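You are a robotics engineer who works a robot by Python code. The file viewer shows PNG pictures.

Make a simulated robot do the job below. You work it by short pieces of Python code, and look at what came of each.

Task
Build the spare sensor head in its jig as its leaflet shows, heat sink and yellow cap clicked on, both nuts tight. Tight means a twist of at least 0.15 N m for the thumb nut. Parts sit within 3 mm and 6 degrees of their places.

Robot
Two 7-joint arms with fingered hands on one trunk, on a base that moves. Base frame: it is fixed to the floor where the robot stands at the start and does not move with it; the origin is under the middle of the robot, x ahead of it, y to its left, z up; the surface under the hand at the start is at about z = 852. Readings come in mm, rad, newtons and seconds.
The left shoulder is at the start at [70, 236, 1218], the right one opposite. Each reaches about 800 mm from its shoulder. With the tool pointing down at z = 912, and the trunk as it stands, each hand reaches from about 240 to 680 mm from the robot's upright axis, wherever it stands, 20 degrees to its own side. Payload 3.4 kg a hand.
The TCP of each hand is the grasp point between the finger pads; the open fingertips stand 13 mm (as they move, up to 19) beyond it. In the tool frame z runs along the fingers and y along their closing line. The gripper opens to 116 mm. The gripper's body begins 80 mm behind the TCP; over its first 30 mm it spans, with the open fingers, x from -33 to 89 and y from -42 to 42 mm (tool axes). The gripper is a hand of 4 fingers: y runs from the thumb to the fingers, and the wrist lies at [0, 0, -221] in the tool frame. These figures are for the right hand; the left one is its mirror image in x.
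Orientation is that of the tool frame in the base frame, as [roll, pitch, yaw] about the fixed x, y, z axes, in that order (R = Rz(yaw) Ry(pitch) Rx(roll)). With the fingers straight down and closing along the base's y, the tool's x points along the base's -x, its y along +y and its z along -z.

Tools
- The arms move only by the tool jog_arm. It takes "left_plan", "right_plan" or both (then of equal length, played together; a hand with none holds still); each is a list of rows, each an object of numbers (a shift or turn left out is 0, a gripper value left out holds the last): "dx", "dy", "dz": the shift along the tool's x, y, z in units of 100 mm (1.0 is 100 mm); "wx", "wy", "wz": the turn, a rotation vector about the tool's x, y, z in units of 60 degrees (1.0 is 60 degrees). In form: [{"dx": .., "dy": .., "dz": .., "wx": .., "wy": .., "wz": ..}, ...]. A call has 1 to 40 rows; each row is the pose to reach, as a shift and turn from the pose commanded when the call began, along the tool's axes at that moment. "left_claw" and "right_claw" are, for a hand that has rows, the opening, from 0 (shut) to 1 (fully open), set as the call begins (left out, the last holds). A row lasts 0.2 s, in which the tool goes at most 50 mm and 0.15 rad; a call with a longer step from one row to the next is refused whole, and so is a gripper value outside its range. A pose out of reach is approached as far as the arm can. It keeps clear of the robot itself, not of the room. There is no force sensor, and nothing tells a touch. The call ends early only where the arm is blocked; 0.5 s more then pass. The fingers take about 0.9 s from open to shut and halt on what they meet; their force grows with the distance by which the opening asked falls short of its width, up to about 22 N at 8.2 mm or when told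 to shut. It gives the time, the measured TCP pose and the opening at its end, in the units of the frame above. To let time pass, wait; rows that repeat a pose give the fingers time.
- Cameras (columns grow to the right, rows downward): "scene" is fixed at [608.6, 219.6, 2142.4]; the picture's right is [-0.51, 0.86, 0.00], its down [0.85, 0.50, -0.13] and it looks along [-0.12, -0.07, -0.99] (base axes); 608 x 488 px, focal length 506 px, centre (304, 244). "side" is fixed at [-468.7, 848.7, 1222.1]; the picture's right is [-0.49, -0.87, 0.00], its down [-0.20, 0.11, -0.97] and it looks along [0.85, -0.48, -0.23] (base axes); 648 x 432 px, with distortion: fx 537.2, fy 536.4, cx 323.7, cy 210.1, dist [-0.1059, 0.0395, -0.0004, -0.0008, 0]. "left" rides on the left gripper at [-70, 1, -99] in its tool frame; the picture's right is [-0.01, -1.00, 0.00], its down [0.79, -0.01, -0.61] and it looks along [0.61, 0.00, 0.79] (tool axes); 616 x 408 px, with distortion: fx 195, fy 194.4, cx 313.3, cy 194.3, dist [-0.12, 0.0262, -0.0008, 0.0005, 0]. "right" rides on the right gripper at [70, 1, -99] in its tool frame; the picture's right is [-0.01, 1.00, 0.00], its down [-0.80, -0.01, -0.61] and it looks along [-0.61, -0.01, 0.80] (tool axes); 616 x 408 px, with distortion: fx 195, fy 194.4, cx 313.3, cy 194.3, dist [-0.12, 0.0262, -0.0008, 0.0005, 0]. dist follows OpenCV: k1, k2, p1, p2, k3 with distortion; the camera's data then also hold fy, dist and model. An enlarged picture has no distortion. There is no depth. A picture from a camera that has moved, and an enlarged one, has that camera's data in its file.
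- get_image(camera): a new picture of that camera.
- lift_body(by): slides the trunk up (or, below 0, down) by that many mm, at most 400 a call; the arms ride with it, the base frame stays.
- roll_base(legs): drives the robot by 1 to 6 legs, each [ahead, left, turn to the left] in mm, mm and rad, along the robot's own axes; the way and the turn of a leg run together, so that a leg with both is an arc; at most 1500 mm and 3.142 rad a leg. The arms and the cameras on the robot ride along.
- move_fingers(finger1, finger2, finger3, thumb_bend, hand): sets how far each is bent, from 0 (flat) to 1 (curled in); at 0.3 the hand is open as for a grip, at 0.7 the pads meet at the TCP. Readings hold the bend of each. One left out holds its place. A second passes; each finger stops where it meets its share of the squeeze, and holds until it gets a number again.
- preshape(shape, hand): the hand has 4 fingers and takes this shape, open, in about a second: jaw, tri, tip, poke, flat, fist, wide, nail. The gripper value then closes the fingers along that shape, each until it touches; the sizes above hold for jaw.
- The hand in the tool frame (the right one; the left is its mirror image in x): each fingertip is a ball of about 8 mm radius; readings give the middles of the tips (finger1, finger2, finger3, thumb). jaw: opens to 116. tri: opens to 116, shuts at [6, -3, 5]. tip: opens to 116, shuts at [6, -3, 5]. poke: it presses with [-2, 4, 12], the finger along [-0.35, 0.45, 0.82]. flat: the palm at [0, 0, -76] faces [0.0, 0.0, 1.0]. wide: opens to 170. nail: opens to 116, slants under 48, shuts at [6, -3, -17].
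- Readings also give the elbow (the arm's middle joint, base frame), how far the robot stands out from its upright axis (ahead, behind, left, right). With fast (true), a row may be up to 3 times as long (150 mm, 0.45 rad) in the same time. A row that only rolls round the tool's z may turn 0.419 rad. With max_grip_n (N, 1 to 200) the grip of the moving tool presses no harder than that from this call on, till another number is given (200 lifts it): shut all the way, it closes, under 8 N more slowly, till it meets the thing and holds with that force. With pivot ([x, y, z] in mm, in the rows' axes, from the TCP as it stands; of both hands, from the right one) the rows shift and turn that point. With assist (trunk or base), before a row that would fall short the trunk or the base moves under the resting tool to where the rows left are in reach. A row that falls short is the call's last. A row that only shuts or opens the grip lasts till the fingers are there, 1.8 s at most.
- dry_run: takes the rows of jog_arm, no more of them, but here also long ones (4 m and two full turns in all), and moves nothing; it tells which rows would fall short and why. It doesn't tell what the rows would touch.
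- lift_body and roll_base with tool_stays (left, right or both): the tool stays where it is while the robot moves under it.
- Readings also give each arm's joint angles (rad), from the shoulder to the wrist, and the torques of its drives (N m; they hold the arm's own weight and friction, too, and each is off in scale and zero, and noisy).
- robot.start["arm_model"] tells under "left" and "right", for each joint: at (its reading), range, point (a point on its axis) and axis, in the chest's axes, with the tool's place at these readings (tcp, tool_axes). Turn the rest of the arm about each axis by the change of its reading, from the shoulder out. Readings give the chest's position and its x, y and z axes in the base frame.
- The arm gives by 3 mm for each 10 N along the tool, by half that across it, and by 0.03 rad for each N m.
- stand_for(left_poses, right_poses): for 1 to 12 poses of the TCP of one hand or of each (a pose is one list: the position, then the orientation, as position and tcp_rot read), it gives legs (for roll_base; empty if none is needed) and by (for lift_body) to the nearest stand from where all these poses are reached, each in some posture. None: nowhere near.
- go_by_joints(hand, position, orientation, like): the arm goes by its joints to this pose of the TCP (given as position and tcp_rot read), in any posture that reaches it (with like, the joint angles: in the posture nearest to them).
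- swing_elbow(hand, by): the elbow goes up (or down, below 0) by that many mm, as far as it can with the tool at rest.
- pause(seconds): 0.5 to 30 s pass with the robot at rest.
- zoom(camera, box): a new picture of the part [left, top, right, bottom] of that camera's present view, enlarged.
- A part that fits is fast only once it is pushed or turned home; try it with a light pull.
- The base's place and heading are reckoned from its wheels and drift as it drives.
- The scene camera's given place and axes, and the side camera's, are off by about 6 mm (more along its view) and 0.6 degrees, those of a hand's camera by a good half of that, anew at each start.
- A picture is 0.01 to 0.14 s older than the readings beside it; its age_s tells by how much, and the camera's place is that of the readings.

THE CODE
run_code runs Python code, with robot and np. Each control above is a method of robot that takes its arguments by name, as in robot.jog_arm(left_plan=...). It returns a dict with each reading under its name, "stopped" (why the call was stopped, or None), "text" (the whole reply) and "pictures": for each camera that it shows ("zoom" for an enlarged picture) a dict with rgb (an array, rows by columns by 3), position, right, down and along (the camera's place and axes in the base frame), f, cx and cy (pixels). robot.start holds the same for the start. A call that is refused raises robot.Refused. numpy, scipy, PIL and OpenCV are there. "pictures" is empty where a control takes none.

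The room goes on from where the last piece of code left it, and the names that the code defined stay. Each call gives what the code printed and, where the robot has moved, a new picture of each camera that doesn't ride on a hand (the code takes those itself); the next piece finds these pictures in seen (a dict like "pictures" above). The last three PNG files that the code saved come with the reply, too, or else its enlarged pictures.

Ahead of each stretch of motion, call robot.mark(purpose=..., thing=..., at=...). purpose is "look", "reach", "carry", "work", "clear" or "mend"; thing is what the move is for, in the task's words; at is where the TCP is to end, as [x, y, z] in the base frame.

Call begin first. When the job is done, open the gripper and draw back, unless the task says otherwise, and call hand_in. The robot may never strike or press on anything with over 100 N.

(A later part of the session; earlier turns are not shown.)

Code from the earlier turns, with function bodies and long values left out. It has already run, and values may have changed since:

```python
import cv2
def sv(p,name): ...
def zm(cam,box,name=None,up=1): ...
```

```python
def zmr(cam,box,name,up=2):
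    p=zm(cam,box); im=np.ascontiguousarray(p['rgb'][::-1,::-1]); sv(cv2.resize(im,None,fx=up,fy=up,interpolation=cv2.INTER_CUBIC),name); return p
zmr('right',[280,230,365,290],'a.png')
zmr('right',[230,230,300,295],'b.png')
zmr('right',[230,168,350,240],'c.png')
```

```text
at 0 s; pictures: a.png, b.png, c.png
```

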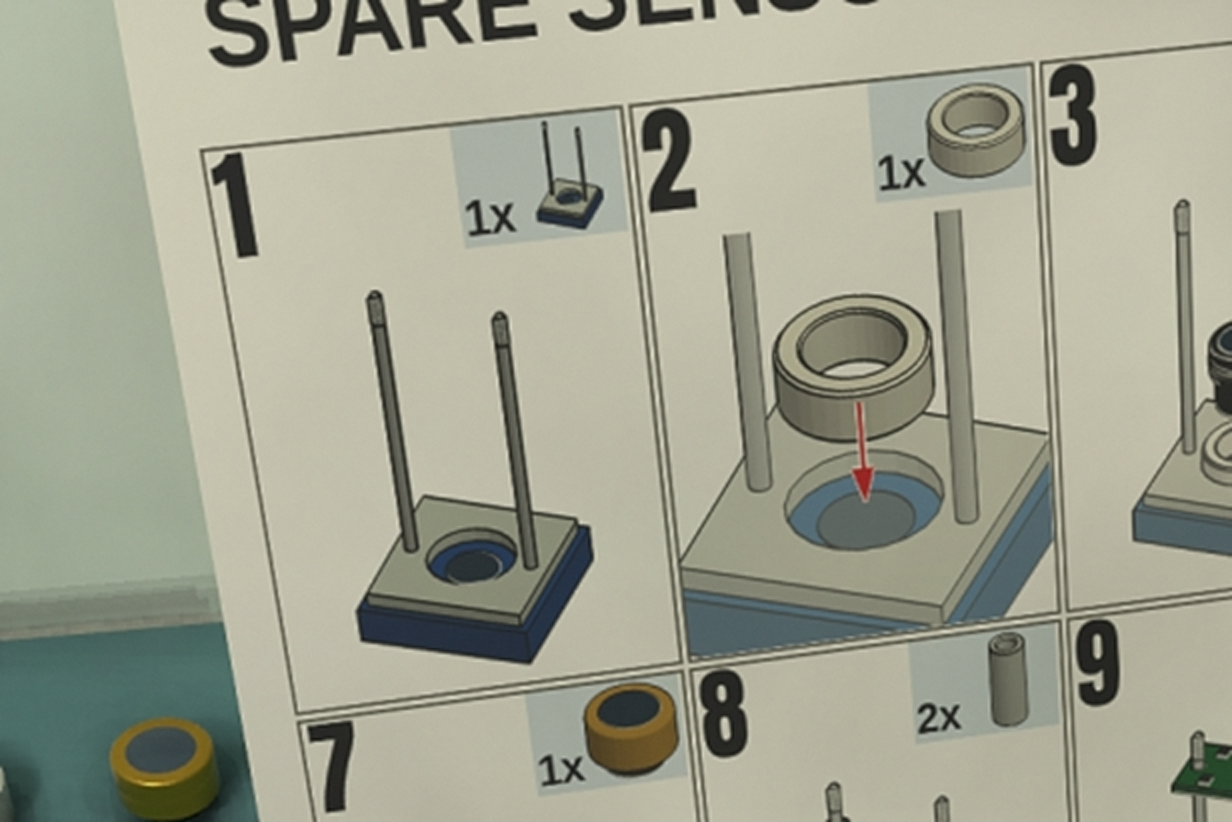

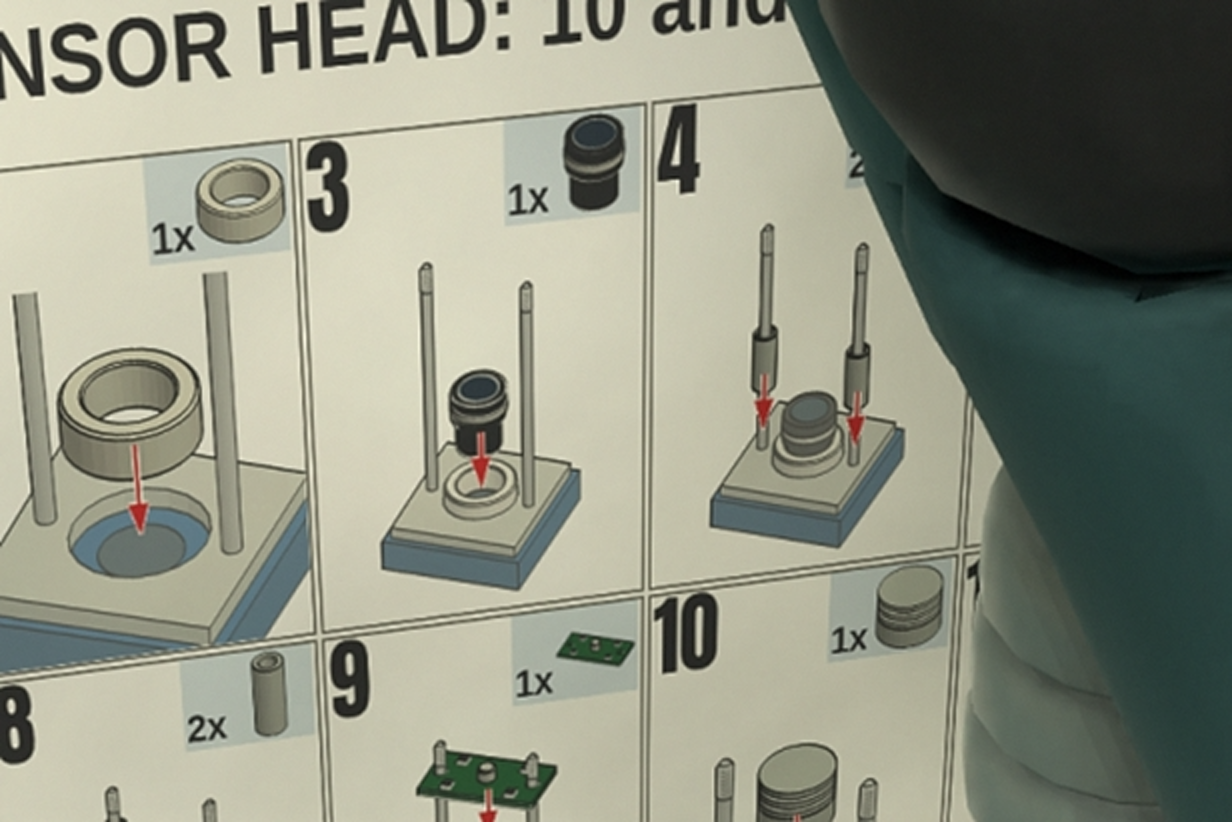

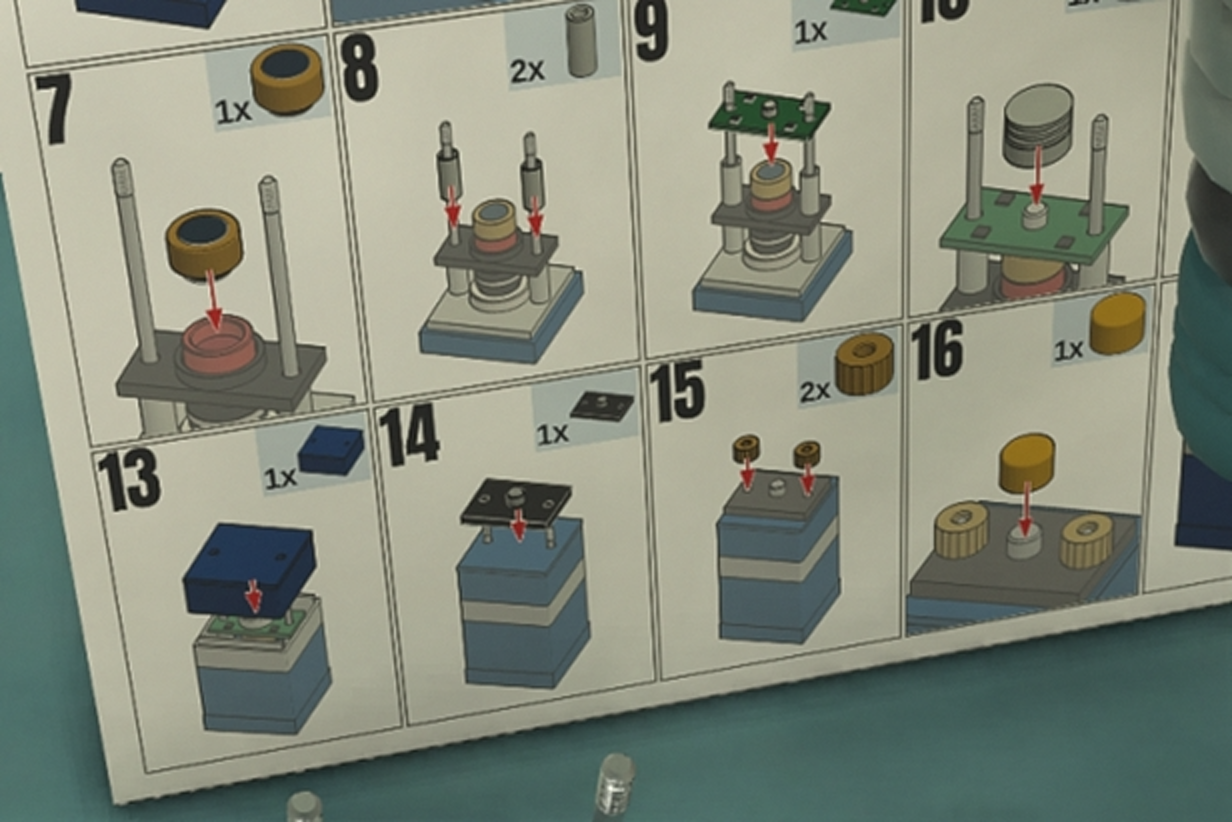

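```python
from scipy.spatial.transform import Rotation as Rot
np.set_printoptions(precision=2,suppress=True,linewidth=160)
def ray(p,u,v):
    if 'dist' in p and p['dist'] is not None:
        K=np.array([[p['f'],0,p['cx']],[0,p.get('fy',p['f']),p['cy']],[0,0,1.]])
        x,y=cv2.undistortPoints(np.array([[[u,v]]],float),K,np.array(p['dist'],float))[0,0]
    else:
        x,y=(u-p['cx'])/p['f'],(v-p['cy'])/p['f']
    d=np.array(p['along'])+x*np.array(p['right'])+y*np.array(p['down'])
    return np.array(p['position'],float),d/np.linalg.norm(d)
def onz(p,u,v,z):
    o,d=ray(p,u,v); return o+d*(z-o[2])/d[2]
def proj(p,X):
    X=np.atleast_2d(np.array(X,float))-np.array(p['position'])
    c=np.stack([X@np.array(p['right']),X@np.array(p['down']),X@np.array(p['along'])],1)
    if 'dist' in p and p['dist'] is not None:
        K=np.array([[p['f'],0,p['cx']],[0,p.get('fy',p['f']),p['cy']],[0,0,1.]])
        return cv2.projectPoints(c,np.zeros(3),np.zeros(3),K,np.array(p['dist'],float))[0][:,0]
    return np.stack([c[:,0]/c[:,2]*p['f']+p['cx'],c[:,1]/c[:,2]*p['f']+p['cy']],1)
S0=robot.start['pictures']['scene']; D0=robot.start['pictures']['side']
print({k:v for k,v in S0.items() if k!='rgb'}); print({k:v for k,v in D0.items() if k!='rgb'})
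pts=dict(jig=(275,192,870),ring=(284,343,866),lens=(416,215,885),mount=(352,378,860),red=(246,144,866),brass=(262,334,872),pcb=(118,286,856),sink=(372,336,872),tube=(408,342,905),frame=(315,308,880),lid=(480,340,890),plate=(76,260,858),nut1=(323,193,866),nut2=(482,430,866),cap=(176,316,866),sp1=(279,146,885),sp4=(324,164,885),
 leafTL=(69,213,1060),leafTR=(259,280,1060),leafBR=(287,233,853),leafBL=(137,181,853),standR=(263,303,853),standL=(109,249,853),corner=(568,251,852),corner2=(490,470,852),edge=(212,105,852))
for k,(u,v,z) in pts.items(): print(k,onz(S0,u,v,z))
```

```text
{'position': array([ 608.6,  219.6, 2142.4]), 'right': array([-0.51,  0.86,  0.  ]), 'down': array([ 0.85,  0.5 , -0.13]), 'along': array([-0.12, -0.07, -0.99]), 'f': 506.3, 'cx': 304.0, 'cy': 244.0, 'age_s': 0.032}
{'position': array([-468.7,  848.7, 1222.1]), 'right': array([-0.49, -0.87,  0.  ]), 'down': array([-0.2 ,  0.11, -0.97]), 'along': array([ 0.85, -0.48, -0.23]), 'f': 537.2, 'cx': 323.7, 'cy': 210.1, 'fy': 536.4, 'dist': array([-0.11,  0.04, -0.  , -0.  ,  0.  ]), 'model': 'radial', 'age_s': 0.027}
jig [380.83  -0.47 870.  ]
ring [697.7  214.39 866.  ]
lens [254.39 339.82 885.  ]
mount [686.24 402.44 860.  ]
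red [ 308.19 -132.39  866.  ]
brass [705.99 156.33 872.  ]
pcb [ 789.16 -221.25  856.  ]
sink [572.64 393.32 872.  ]
tube [542.19 470.4  905.  ]
frame [584.74 237.15 880.  ]
lid [448.54 622.28 890.  ]
plate [ 787.65 -349.2   858.  ]
nut1 [319.74 106.99 866.  ]
nut2 [633.18 734.07 866.  ]
cap [777.11 -51.96 866.  ]
sp1 [274.25 -51.11 885.  ]
sp4 [257.    72.76 885.  ]
leafTL [ 681.72 -330.24 1060.  ]
leafTR [ 597.39  101.54 1060.  ]
leafBR [455.01  78.71 853.  ]
leafBL [ 535.03 -329.7   853.  ]
standR [639.94 117.72 853.  ]
standL [ 721.9  -294.19  853.  ]
corner [130.17 724.73 852.  ]
corner2 [706.29 799.81 852.  ]
edge [ 258.49 -270.71  852.  ]
at 0 s; pictures: none, as the robot has not moved
```

```python
def gi(cam):
    return robot.get_image(camera=cam)['pictures'][cam]
S0=gi('scene'); D0=gi('side'); L0=gi('left'); R0=gi('right')
for p in (S0,D0,L0,R0): print({k:(np.array(v).tolist() if k!='model' else v) for k,v in p.items() if k!='rgb'})
for k,(u,v,z) in pts.items(): print(k,onz(S0,u,v,z))
zm('side',[255,50,405,175],'a.png',2)
zm('scene',[250,0,450,200],'b.png',2)
sv(cv2.resize(L0['rgb'],None,fx=2,fy=2,interpolation=cv2.INTER_CUBIC),'c.png')
```

```text
{'position': [608.6, 219.6, 2142.4], 'right': [-0.5059, 0.8626, 0.0], 'down': [0.8547, 0.5013, -0.1346], 'along': [-0.1161, -0.0681, -0.9909], 'f': 506.3, 'cx': 304.0, 'cy': 244.0, 'age_s': 0.032}
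{'position': [-468.7, 848.7, 1222.1], 'right': [-0.4906, -0.8714, 0.0], 'down': [-0.1991, 0.1121, -0.9735], 'along': [0.8483, -0.4776, -0.2285], 'f': 537.2, 'cx': 323.7, 'cy': 210.1, 'fy': 536.4, 'dist': [-0.1059, 0.0395, -0.0004, -0.0008, 0.0], 'model': 'radial', 'age_s': 0.027}
{'position': [378.5, 402.1, 1203.3], 'right': [0.01, -0.9999, 0.0016], 'down': [-0.795, -0.007, 0.6066], 'along': [-0.6065, -0.0073, -0.795], 'f': 195.0, 'cx': 313.3, 'cy': 194.3, 'fy': 194.4, 'dist': [-0.12, 0.0262, -0.0008, 0.0005, 0.0], 'model': 'radial', 'age_s': 0.046}
{'position': [215.1, 8.9, 1292.2], 'right': [0.0079, 1.0, -0.0019], 'down': [0.7943, -0.0052, 0.6075], 'along': [0.6074, -0.0062, -0.7944], 'f': 195.0, 'cx': 313.3, 'cy': 194.3, 'fy': 194.4, 'dist': [-0.12, 0.0262, -0.0008, 0.0005, 0.0], 'model': 'radial', 'age_s': 0.024}
jig [380.83  -0.47 870.  ]
ring [697.7  214.39 866.  ]
lens [254.39 339.82 885.  ]
mount [686.24 402.44 860.  ]
red [ 308.19 -132.39  866.  ]
brass [705.99 156.33 872.  ]
pcb [ 789.16 -221.25  856.  ]
sink [572.64 393.32 872.  ]
tube [542.19 470.4  905.  ]
frame [584.74 237.15 880.  ]
lid [448.54 622.28 890.  ]
plate [ 787.65 -349.2   858.  ]
nut1 [319.74 106.99 866.  ]
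nut2 [633.18 734.07 866.  ]
cap [777.11 -51.96 866.  ]
sp1 [274.25 -51.11 885.  ]
sp4 [257.    72.76 885.  ]
leafTL [ 681.72 -330.24 1060.  ]
leafTR [ 597.39  101.54 1060.  ]
leafBR [455.01  78.71 853.  ]
leafBL [ 535.03 -329.7   853.  ]
standR [639.94 117.72 853.  ]
standL [ 721.9  -294.19  853.  ]
corner [130.17 724.73 852.  ]
corner2 [706.29 799.81 852.  ]
edge [ 258.49 -270.71  852.  ]
at 0 s; pictures: a.png, b.png, c.png
```

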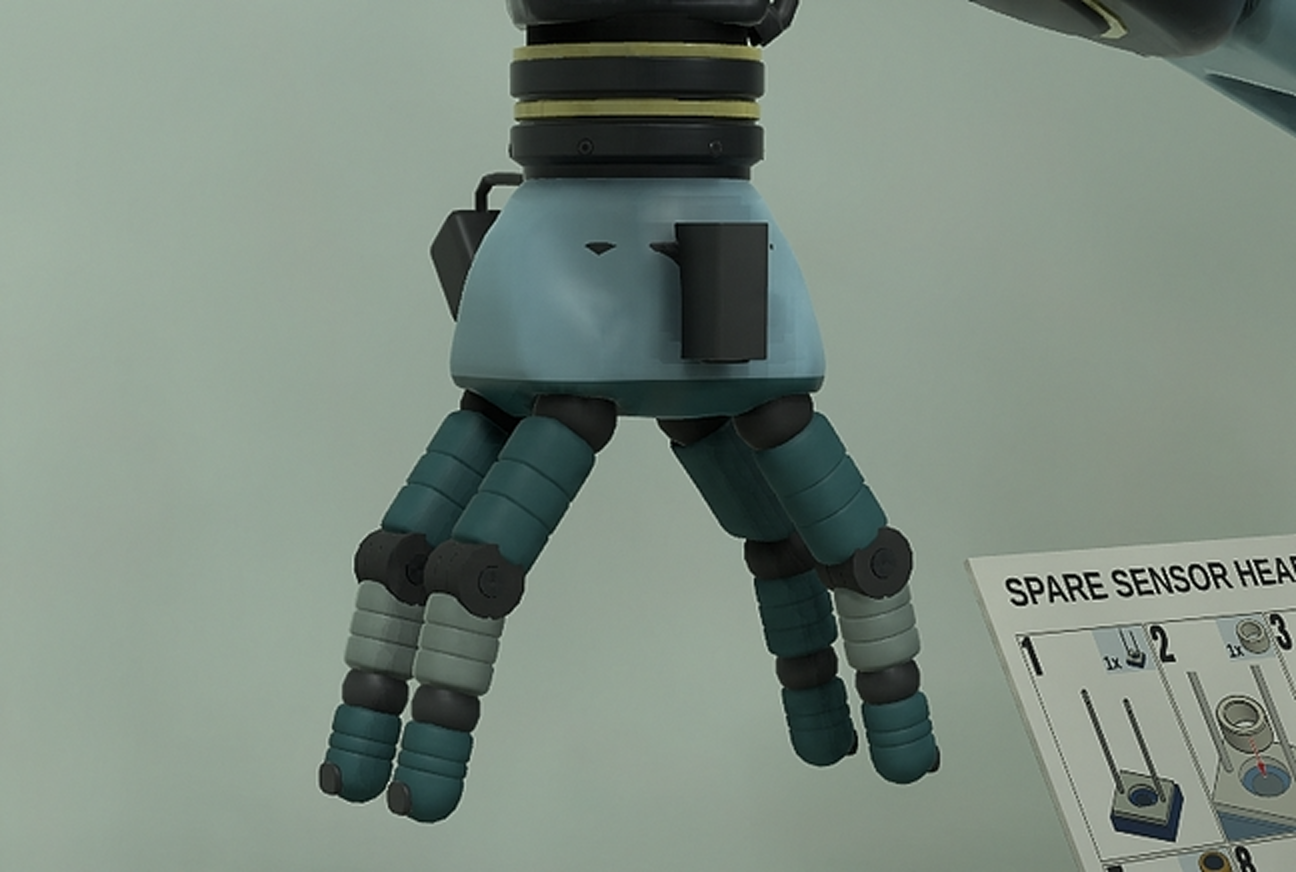

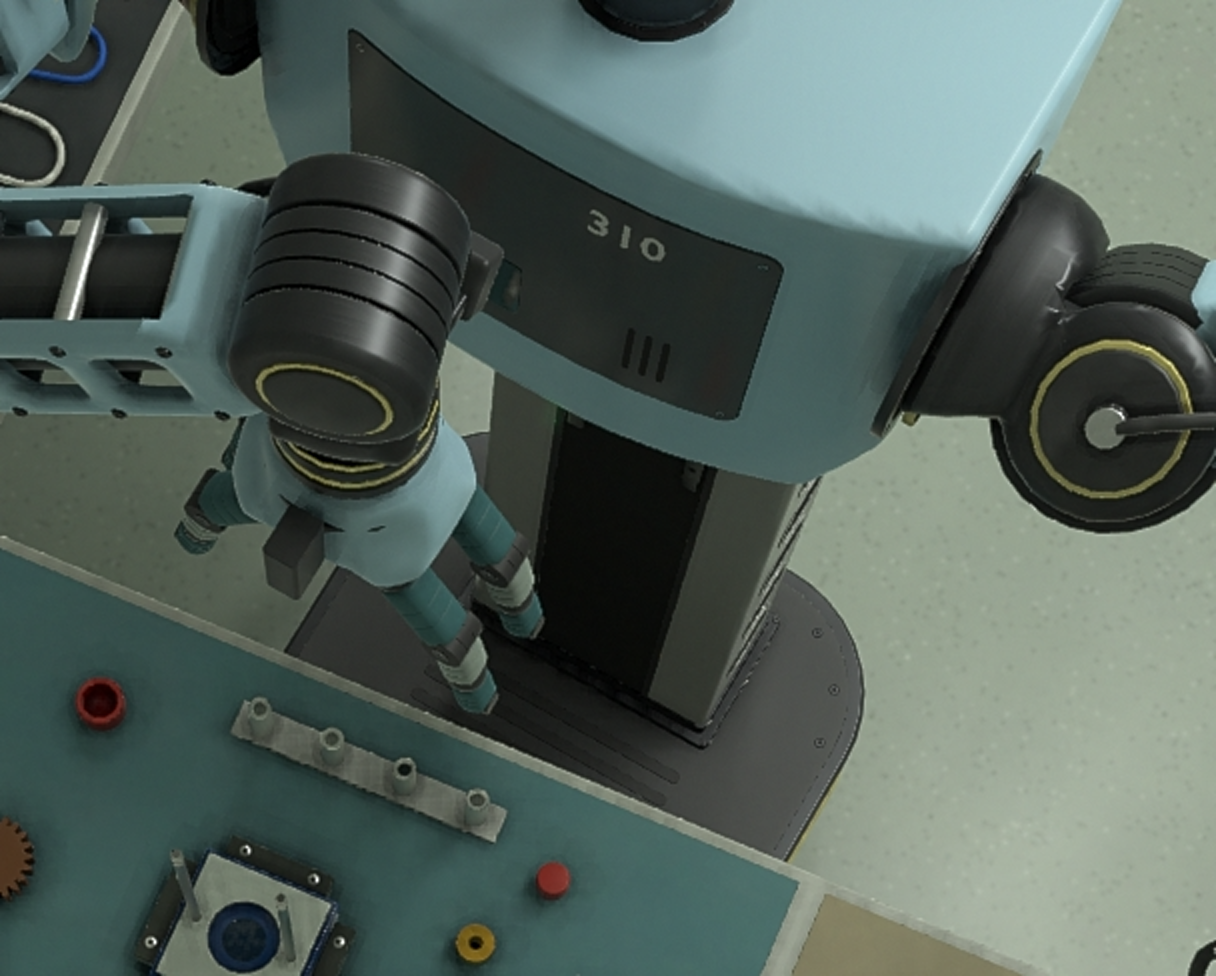

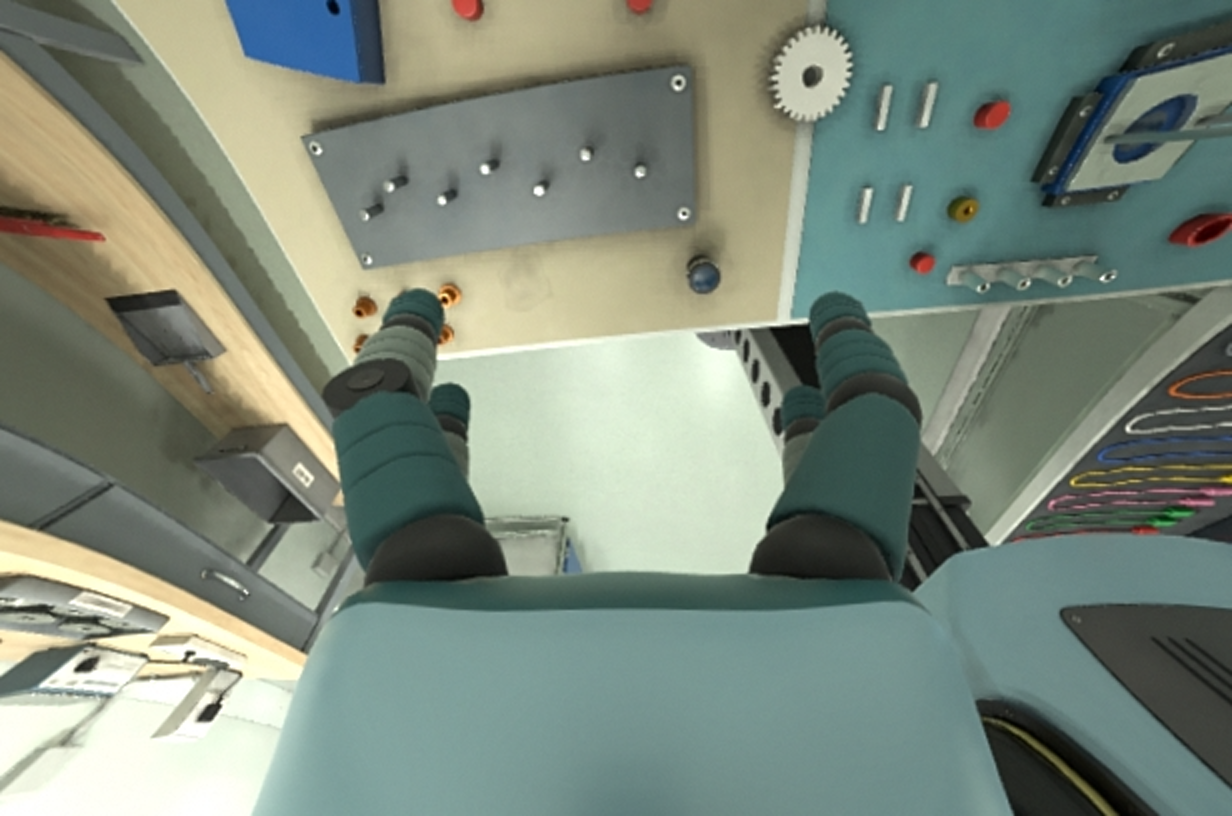

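```python
from scipy.optimize import least_squares
from scipy.ndimage import map_coordinates, gaussian_filter
CORR={c:np.zeros(6) for c in ('scene','side','left','right')}   # camera-frame corrections (mm, rad)
BASE={'T':np.zeros(3)}  # correction of the robot's frame into world (dx,dy,dyaw)
SZ={'scene':(608,488),'side':(648,432),'left':(616,408),'right':(616,408)}
def cam_RT(p,corr=None):
    R=np.stack([p['right'],p['down'],p['along']],1).astype(float)
    u,s,vt=np.linalg.svd(R); R=u@vt
    c=CORR[p['cam']] if corr is None else corr
    o=np.array(p['position'],float)+R@c[:3]; R=R@Rot.from_rotvec(c[3:]).as_matrix()
    if p['cam'] in ('left','right'):
        b=p.get('base',np.zeros(3)); Rb=Rot.from_euler('z',b[2]).as_matrix()
        o=Rb@o+np.array([b[0],b[1],0]); R=Rb@R
    return R,o
def hasd(p): return p.get('dist') is not None and np.any(np.array(p['dist'])!=0)
def Kof(p): return np.array([[p['f'],0,p['cx']],[0,p.get('fy',p['f']),p['cy']],[0,0,1.]])
def proj(p,X,corr=None):
    R,o=cam_RT(p,corr); X=np.array(X,float); sh=X.shape[:-1]; c=(X.reshape(-1,3)-o)@R
    x=c[:,0]/c[:,2]; y=c[:,1]/c[:,2]
    if hasd(p):
        k1,k2,p1,p2,k3=p['dist']; r2=x*x+y*y; k=1+k1*r2+k2*r2*r2+k3*r2**3
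        x,y=x*k+2*p1*x*y+p2*(r2+2*x*x), y*k+p1*(r2+2*y*y)+2*p2*x*y
    return np.stack([x*p['f']+p['cx'],y*p.get('fy',p['f'])+p['cy']],1).reshape(sh+(2,))
def ray(p,u,v):
    R,o=cam_RT(p)
    if hasd(p): x,y=cv2.undistortPointsIter(np.array([[[u,v]]],float),Kof(p),np.array(p['dist'],float),None,None,(3,50,1e-9))[0,0]
    else: x,y=(u-p['cx'])/p['f'],(v-p['cy'])/p.get('fy',p['f'])
    d=R@np.array([x,y,1]); return o,d/np.linalg.norm(d)
def onz(p,u,v,z):
    o,d=ray(p,u,v); return o+d*(z-o[2])/d[2]
FULL={}
def gi(cam):
    p=robot.get_image(camera=cam)['pictures'][cam]; p['cam']=cam; p['base']=BASE['T'].copy(); FULL[cam]=p; return p
def zm(cam,box,name=None,up=1):
    p=robot.zoom(camera=cam,box=[int(round(b)) for b in box])['pictures']['zoom']; p['cam']=cam; p['base']=BASE['T'].copy()
    if name: sv(cv2.resize(p['rgb'],None,fx=up,fy=up,interpolation=cv2.INTER_CUBIC),name)
    return p
def look(cam,X,half=None,mag=6):
    f=FULL[cam]; u,v=proj(f,X); W,H=SZ[cam]
    hh=H/2/mag
    if half is not None:
        R,o=cam_RT(f); hh=max(hh,half*f['f']/np.linalg.norm(np.array(X)-o))
    hw=hh*W/H
    hw=min(hw,W/2); hh=min(hh,H/2)
    u=np.clip(u,hw,W-hw); v=np.clip(v,hh,H-hh)
    return zm(cam,[u-hw,v-hh,u+hw,v+hh])
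def circ(c,r,n=72,R=None):
    a=np.linspace(0,2*np.pi,n+1); P=np.stack([r*np.cos(a),r*np.sin(a),0*a],1)
    if R is not None: P=P@R.T
    return P+np.array(c,float)
def show(p,curves=(),name=None,up=2,crop=None,pts=()):
    im=cv2.resize(p['rgb'],None,fx=up,fy=up,interpolation=cv2.INTER_CUBIC).copy()
    cols=[(255,0,255),(0,255,0),(255,255,0),(0,255,255),(255,128,0),(255,0,0)]
    for i,c in enumerate(curves):
        q=(proj(p,np.atleast_2d(c))+0.5)*up-0.5
        if len(q)==1: cv2.drawMarker(im,tuple(int(round(a)) for a in q[0]),cols[i%6],cv2.MARKER_CROSS,12,1)
        else: cv2.polylines(im,[np.round(q*16).astype(np.int32)],False,cols[i%6],1,cv2.LINE_AA,4)
    for q in pts: cv2.circle(im,tuple(int(round((a+0.5)*up-0.5)) for a in q),1,(255,0,0),-1)
    if crop is not None: im=im[int(crop[1]*up):int(crop[3]*up),int(crop[0]*up):int(crop[2]*up)]
    if name: sv(im,name)
    return im
for c in SZ: gi(c)
S0,D0,L0,R0=[FULL[c] for c in ('scene','side','left','right')]
J=np.array([381,0,870.])
pa=look('scene',J); pb=look('side',J+[0,0,40],half=75); pc=look('right',J+[0,0,30],half=90)
for p in (pa,pb,pc): print(p['f'],p['cx'],p['cy'],p.get('fy'),p.get('dist'),p['rgb'].shape,p['along'])
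show(pa,[J],'a.png');show(pb,[J],'b.png');show(pc,[J],'c.png')
```

```text
3013.0 476.6 553.5 None None (488, 608, 3) [-0.12 -0.07 -0.99]
3139.0 -523.6 111.3 None None (436, 648, 3) [ 0.85 -0.48 -0.23]
921.4 324.8 449.8 None None (411, 616, 3) [ 0.61 -0.01 -0.79]
at 0 s; pictures: a.png, b.png, c.png
```

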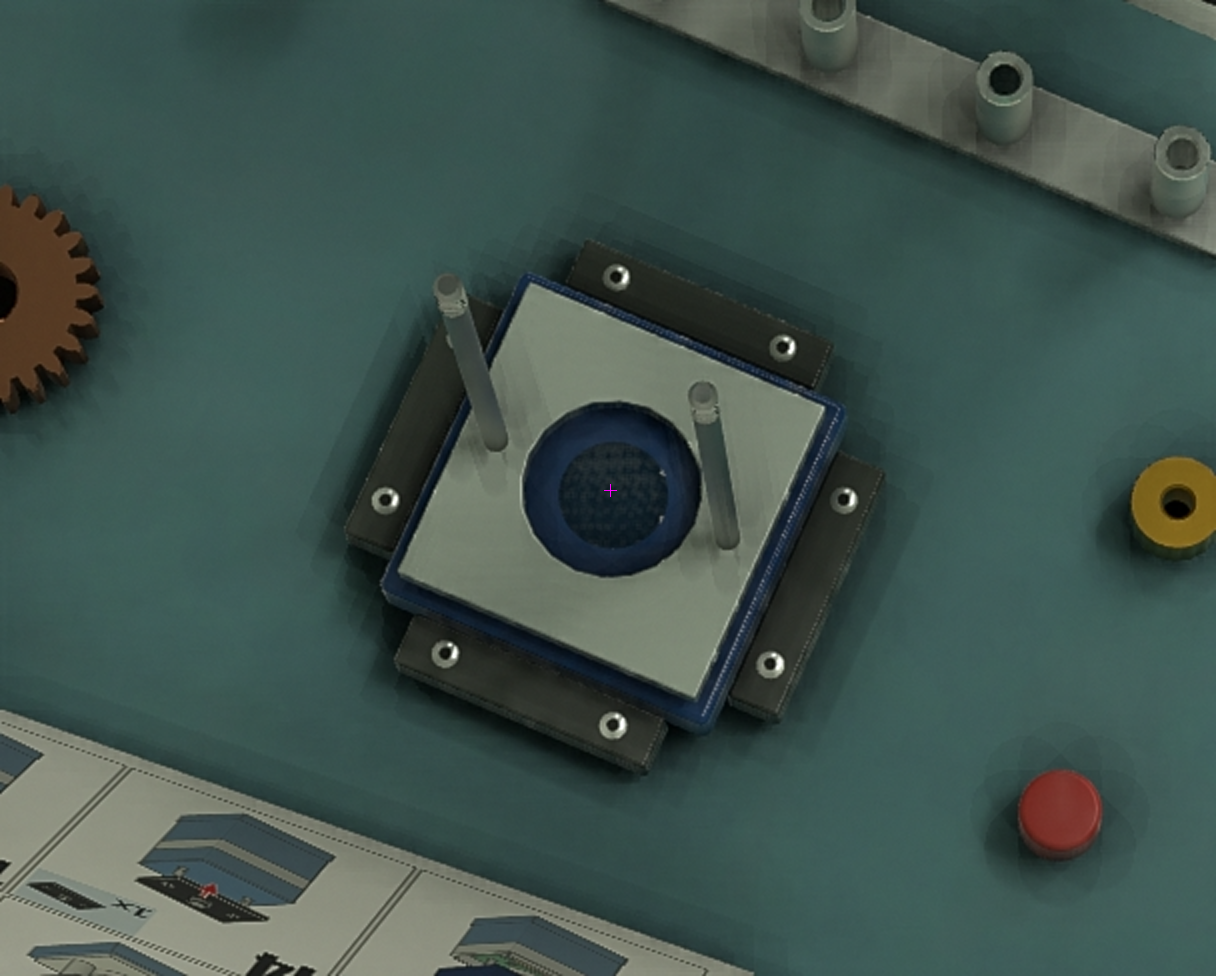

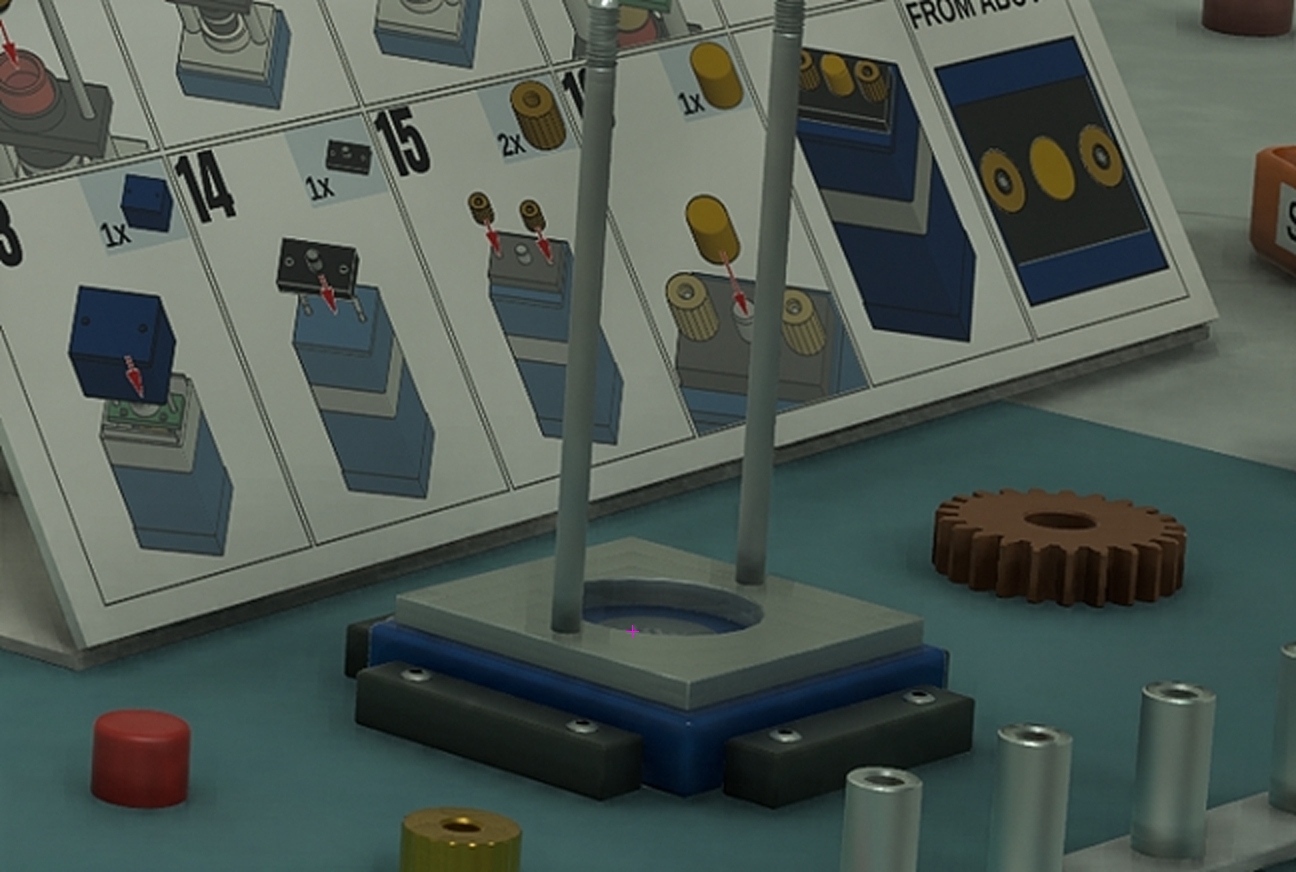

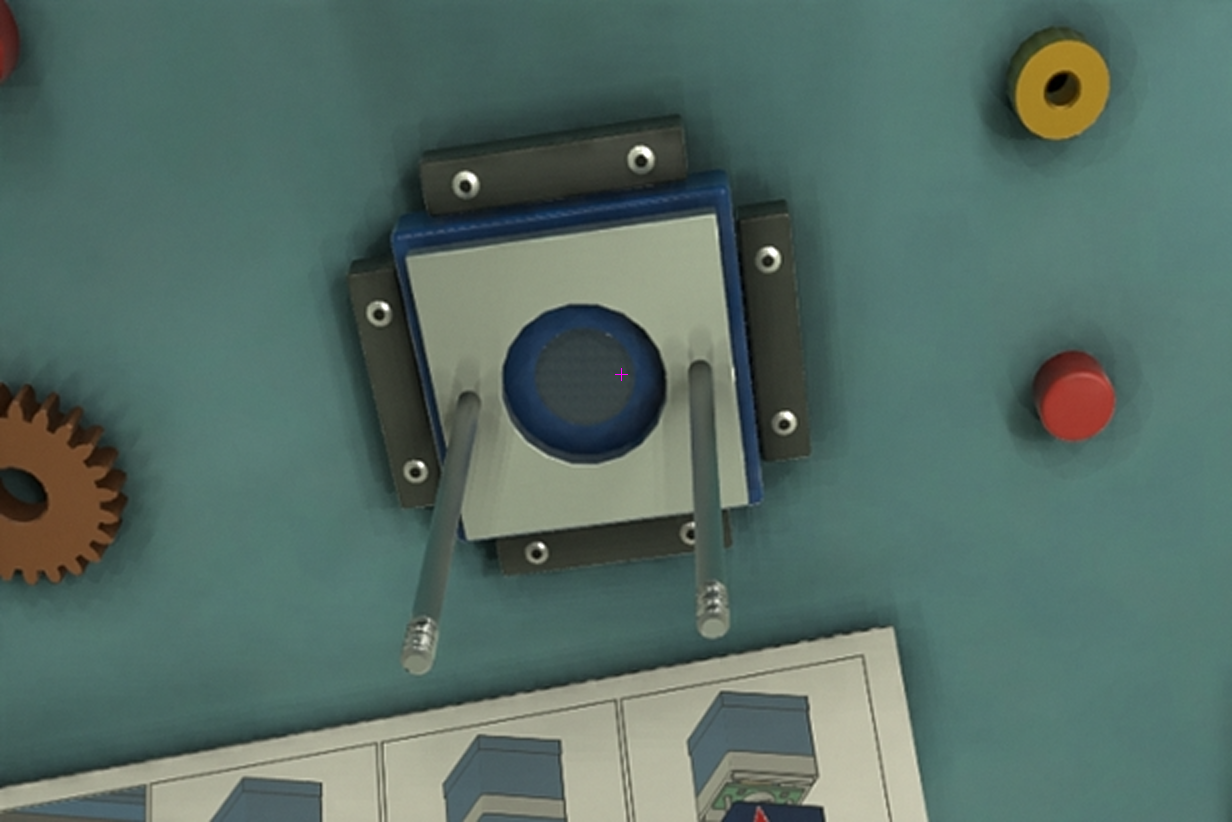

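```python
OBS=[]  # (picture(no rgb needed), name, u, v, sigma_px)
def add(p,name,u,v,s=0.7,up=2):
    OBS.append((p,name,(u+0.5)/up-0.5,(v+0.5)/up-0.5,s))
def darkblob(p,u,v,rad):
    g=p['rgb'].astype(float).mean(2); r=int(np.ceil(rad))
    u0,v0=int(round(u)),int(round(v))
    if u0-r<0 or v0-r<0 or u0+r>=g.shape[1] or v0+r>=g.shape[0]: return None
    w=cv2.resize(g[v0-r:v0+r+1,u0-r:u0+r+1],None,fx=4,fy=4,interpolation=cv2.INTER_CUBIC)
    yy,xx=np.mgrid[:w.shape[0],:w.shape[1]]; c=(w.shape[0]-1)/2
    best=None
    for fr in (0.3,0.4,0.2):
        th=w.min()+fr*(np.percentile(w,92)-w.min())
        n,lab,st,ce=cv2.connectedComponentsWithStats((w<th).astype(np.uint8))
        for i in range(1,n):
            x,y,ww,hh,a=st[i]
            if x==0 or y==0 or x+ww==w.shape[1] or y+hh==w.shape[0] or a<30: continue
            d=np.hypot(*(ce[i]-c))
            if best is None or d<best[0]: best=(d,ce[i],a)
        if best: break
    if best is None: return None
    return u0-r+(best[1][0]+0.5)/4-0.5, v0-r+(best[1][1]+0.5)/4-0.5
def addscrew(p,name,u,v,rad=8,up=2):
    q=darkblob(p,(u+0.5)/up-0.5,(v+0.5)/up-0.5,rad)
    if q is None: print('no blob',name); add(p,name,u,v,1.0,up)
    else: add(p,name,q[0],q[1],0.5,1)
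for n,q in dict(jn_r=(616,276),jn_l=(783,347),jl_n=(843,499),jl_f=(770,664),jf_l=(613,725),jf_r=(445,653),jr_f=(385,499)).items(): addscrew(pa,n,*q)
for n,q in dict(jn_r=(466,185),jn_l=(641,160),jl_n=(768,260),jl_f=(784,423),jf_r=(537,553),jr_f=(415,471),jr_n=(379,313)).items(): addscrew(pc,n,*q)
for n,q in dict(jl_f=(416,673),jl_n=(583,723),jn_l=(786,733),jn_r=(919,694)).items(): add(pb,n,*q)
add(pa,'rodR',447,286);add(pa,'rodL',702,394);add(pc,'rodR',416,661);add(pc,'rodL',712,626)
pd=look('left',J+[0,0,40],half=130); pe=look('side',J+[0,0,80]); 
show(pd,[J],'a.png'); show(pe,[J],'b.png')
pf=look('left',[330,380,870],half=110); show(pf,[],'c.png')
```

```text
at 0 s; pictures: a.png, b.png, c.png
```

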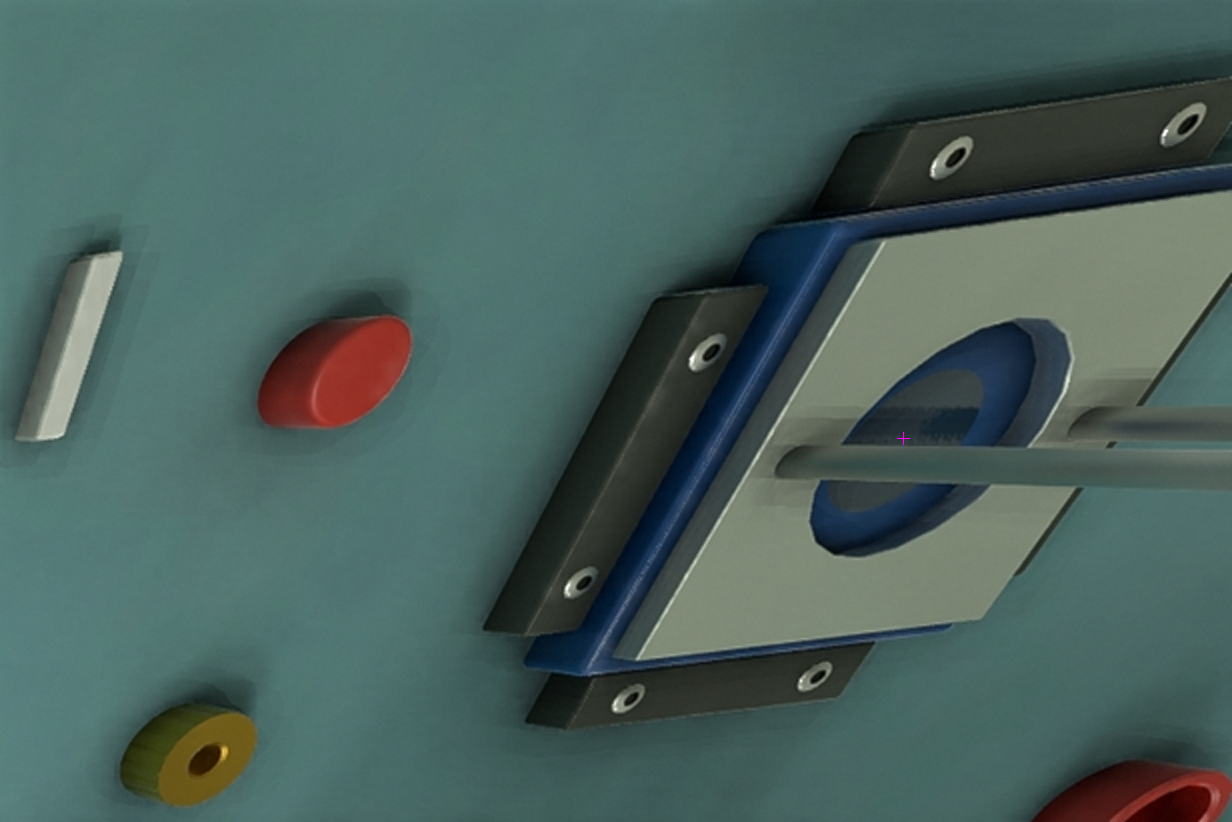

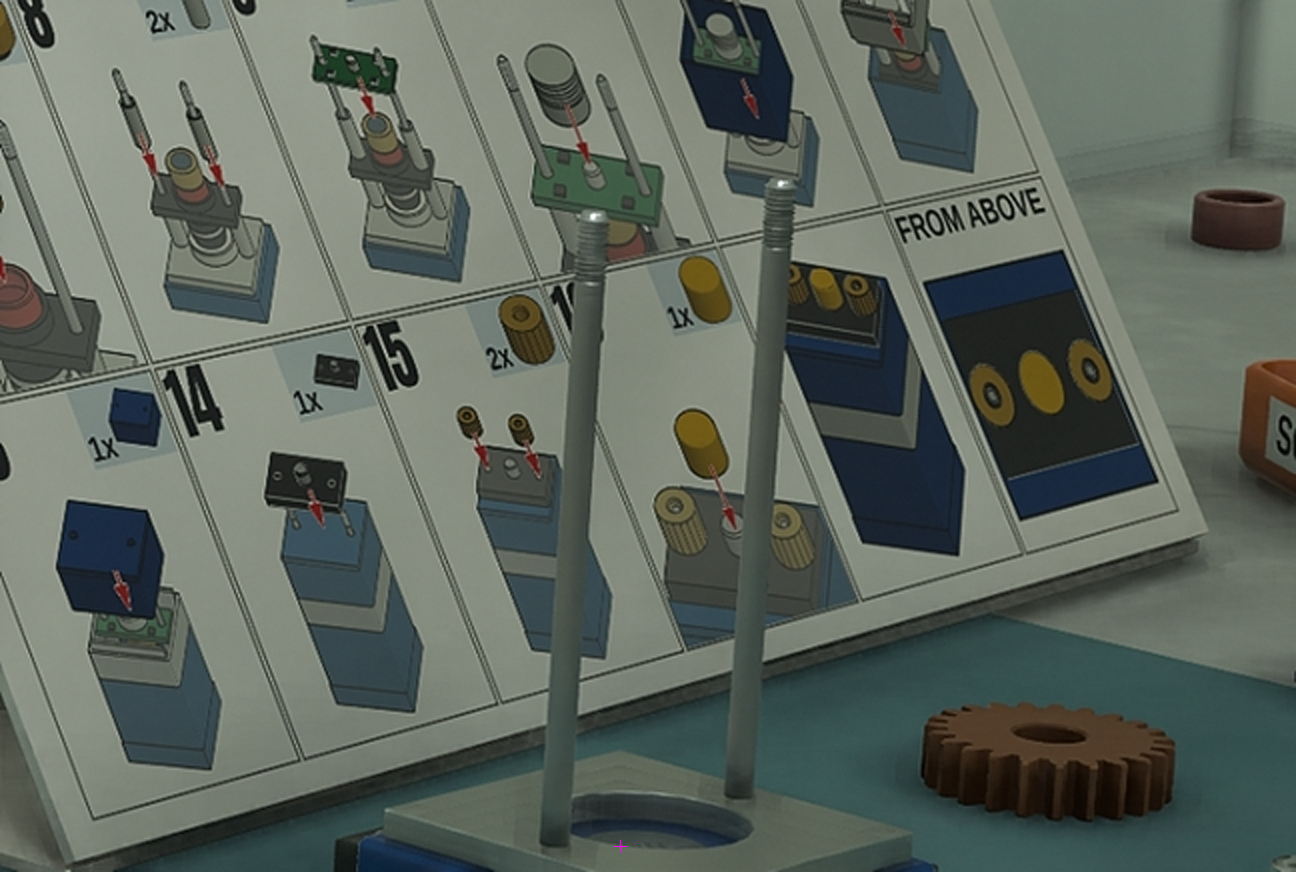

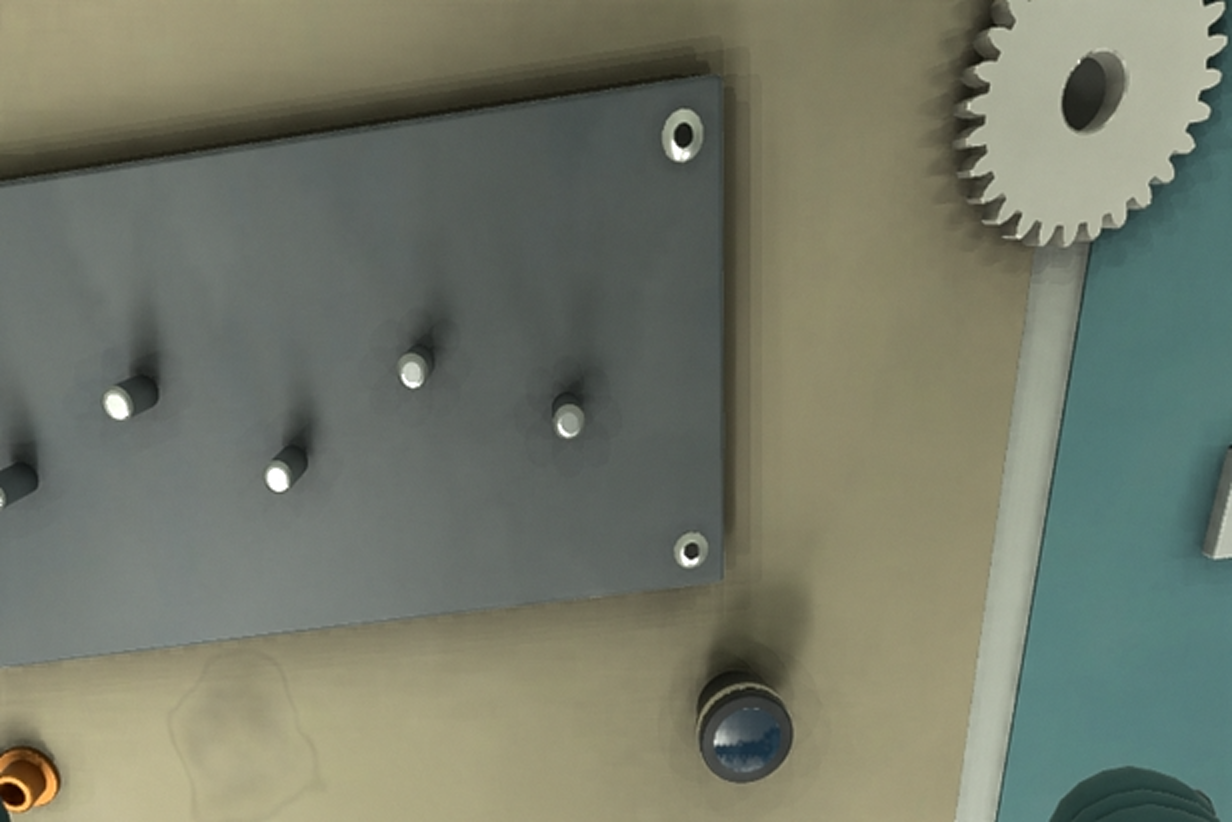

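```python
for n,q in dict(jf_l=(954,157),jf_r=(1187,124),jl_f=(711,352),jl_n=(583,582),jn_l=(630,697),jn_r=(817,676)).items(): addscrew(pd,n,*q,rad=10)
add(pe,'rodL',594,213);add(pe,'rodR',781,183)
addscrew(pf,'g_fr',683,134,rad=12);addscrew(pf,'g_nr',691,550,rad=10)
ST=robot.start
def Rof(rot): return Rot.from_euler('xyz',rot).as_matrix()
def pose(h,st=None):
    st=st or ST
    return np.array(st[h+'_position'],float),Rof(st[h+'_tcp_rot'])
def tipsw(h,st=None):
    st=st or ST; t,R=pose(h,st); return t+np.array(st[h+'_fingertips'])@R.T
def sph(p,c,r):
    R,o=cam_RT(p); d=np.array(c)-o; L=np.linalg.norm(d); d/=L
    a=np.cross(d,[0.1,0.2,0.97]); a/=np.linalg.norm(a); b=np.cross(d,a)
    return circ(np.array(c)-d*r*r/L,r*np.sqrt(1-r*r/L/L),R=np.stack([a,b,d],1))
tl=tipsw('left'); tr=tipsw('right')
p1=look('side',tl.mean(0)); show(p1,[sph(p1,t,8) for t in tl],'a.png')
p2=look('left',tl.mean(0),half=52); show(p2,[sph(p2,t,8) for t in tl],'b.png')
p3=look('right',tr.mean(0),half=52); show(p3,[sph(p3,t,8) for t in tr],'c.png')
```

```text
at 0 s; pictures: a.png, b.png, c.png
```

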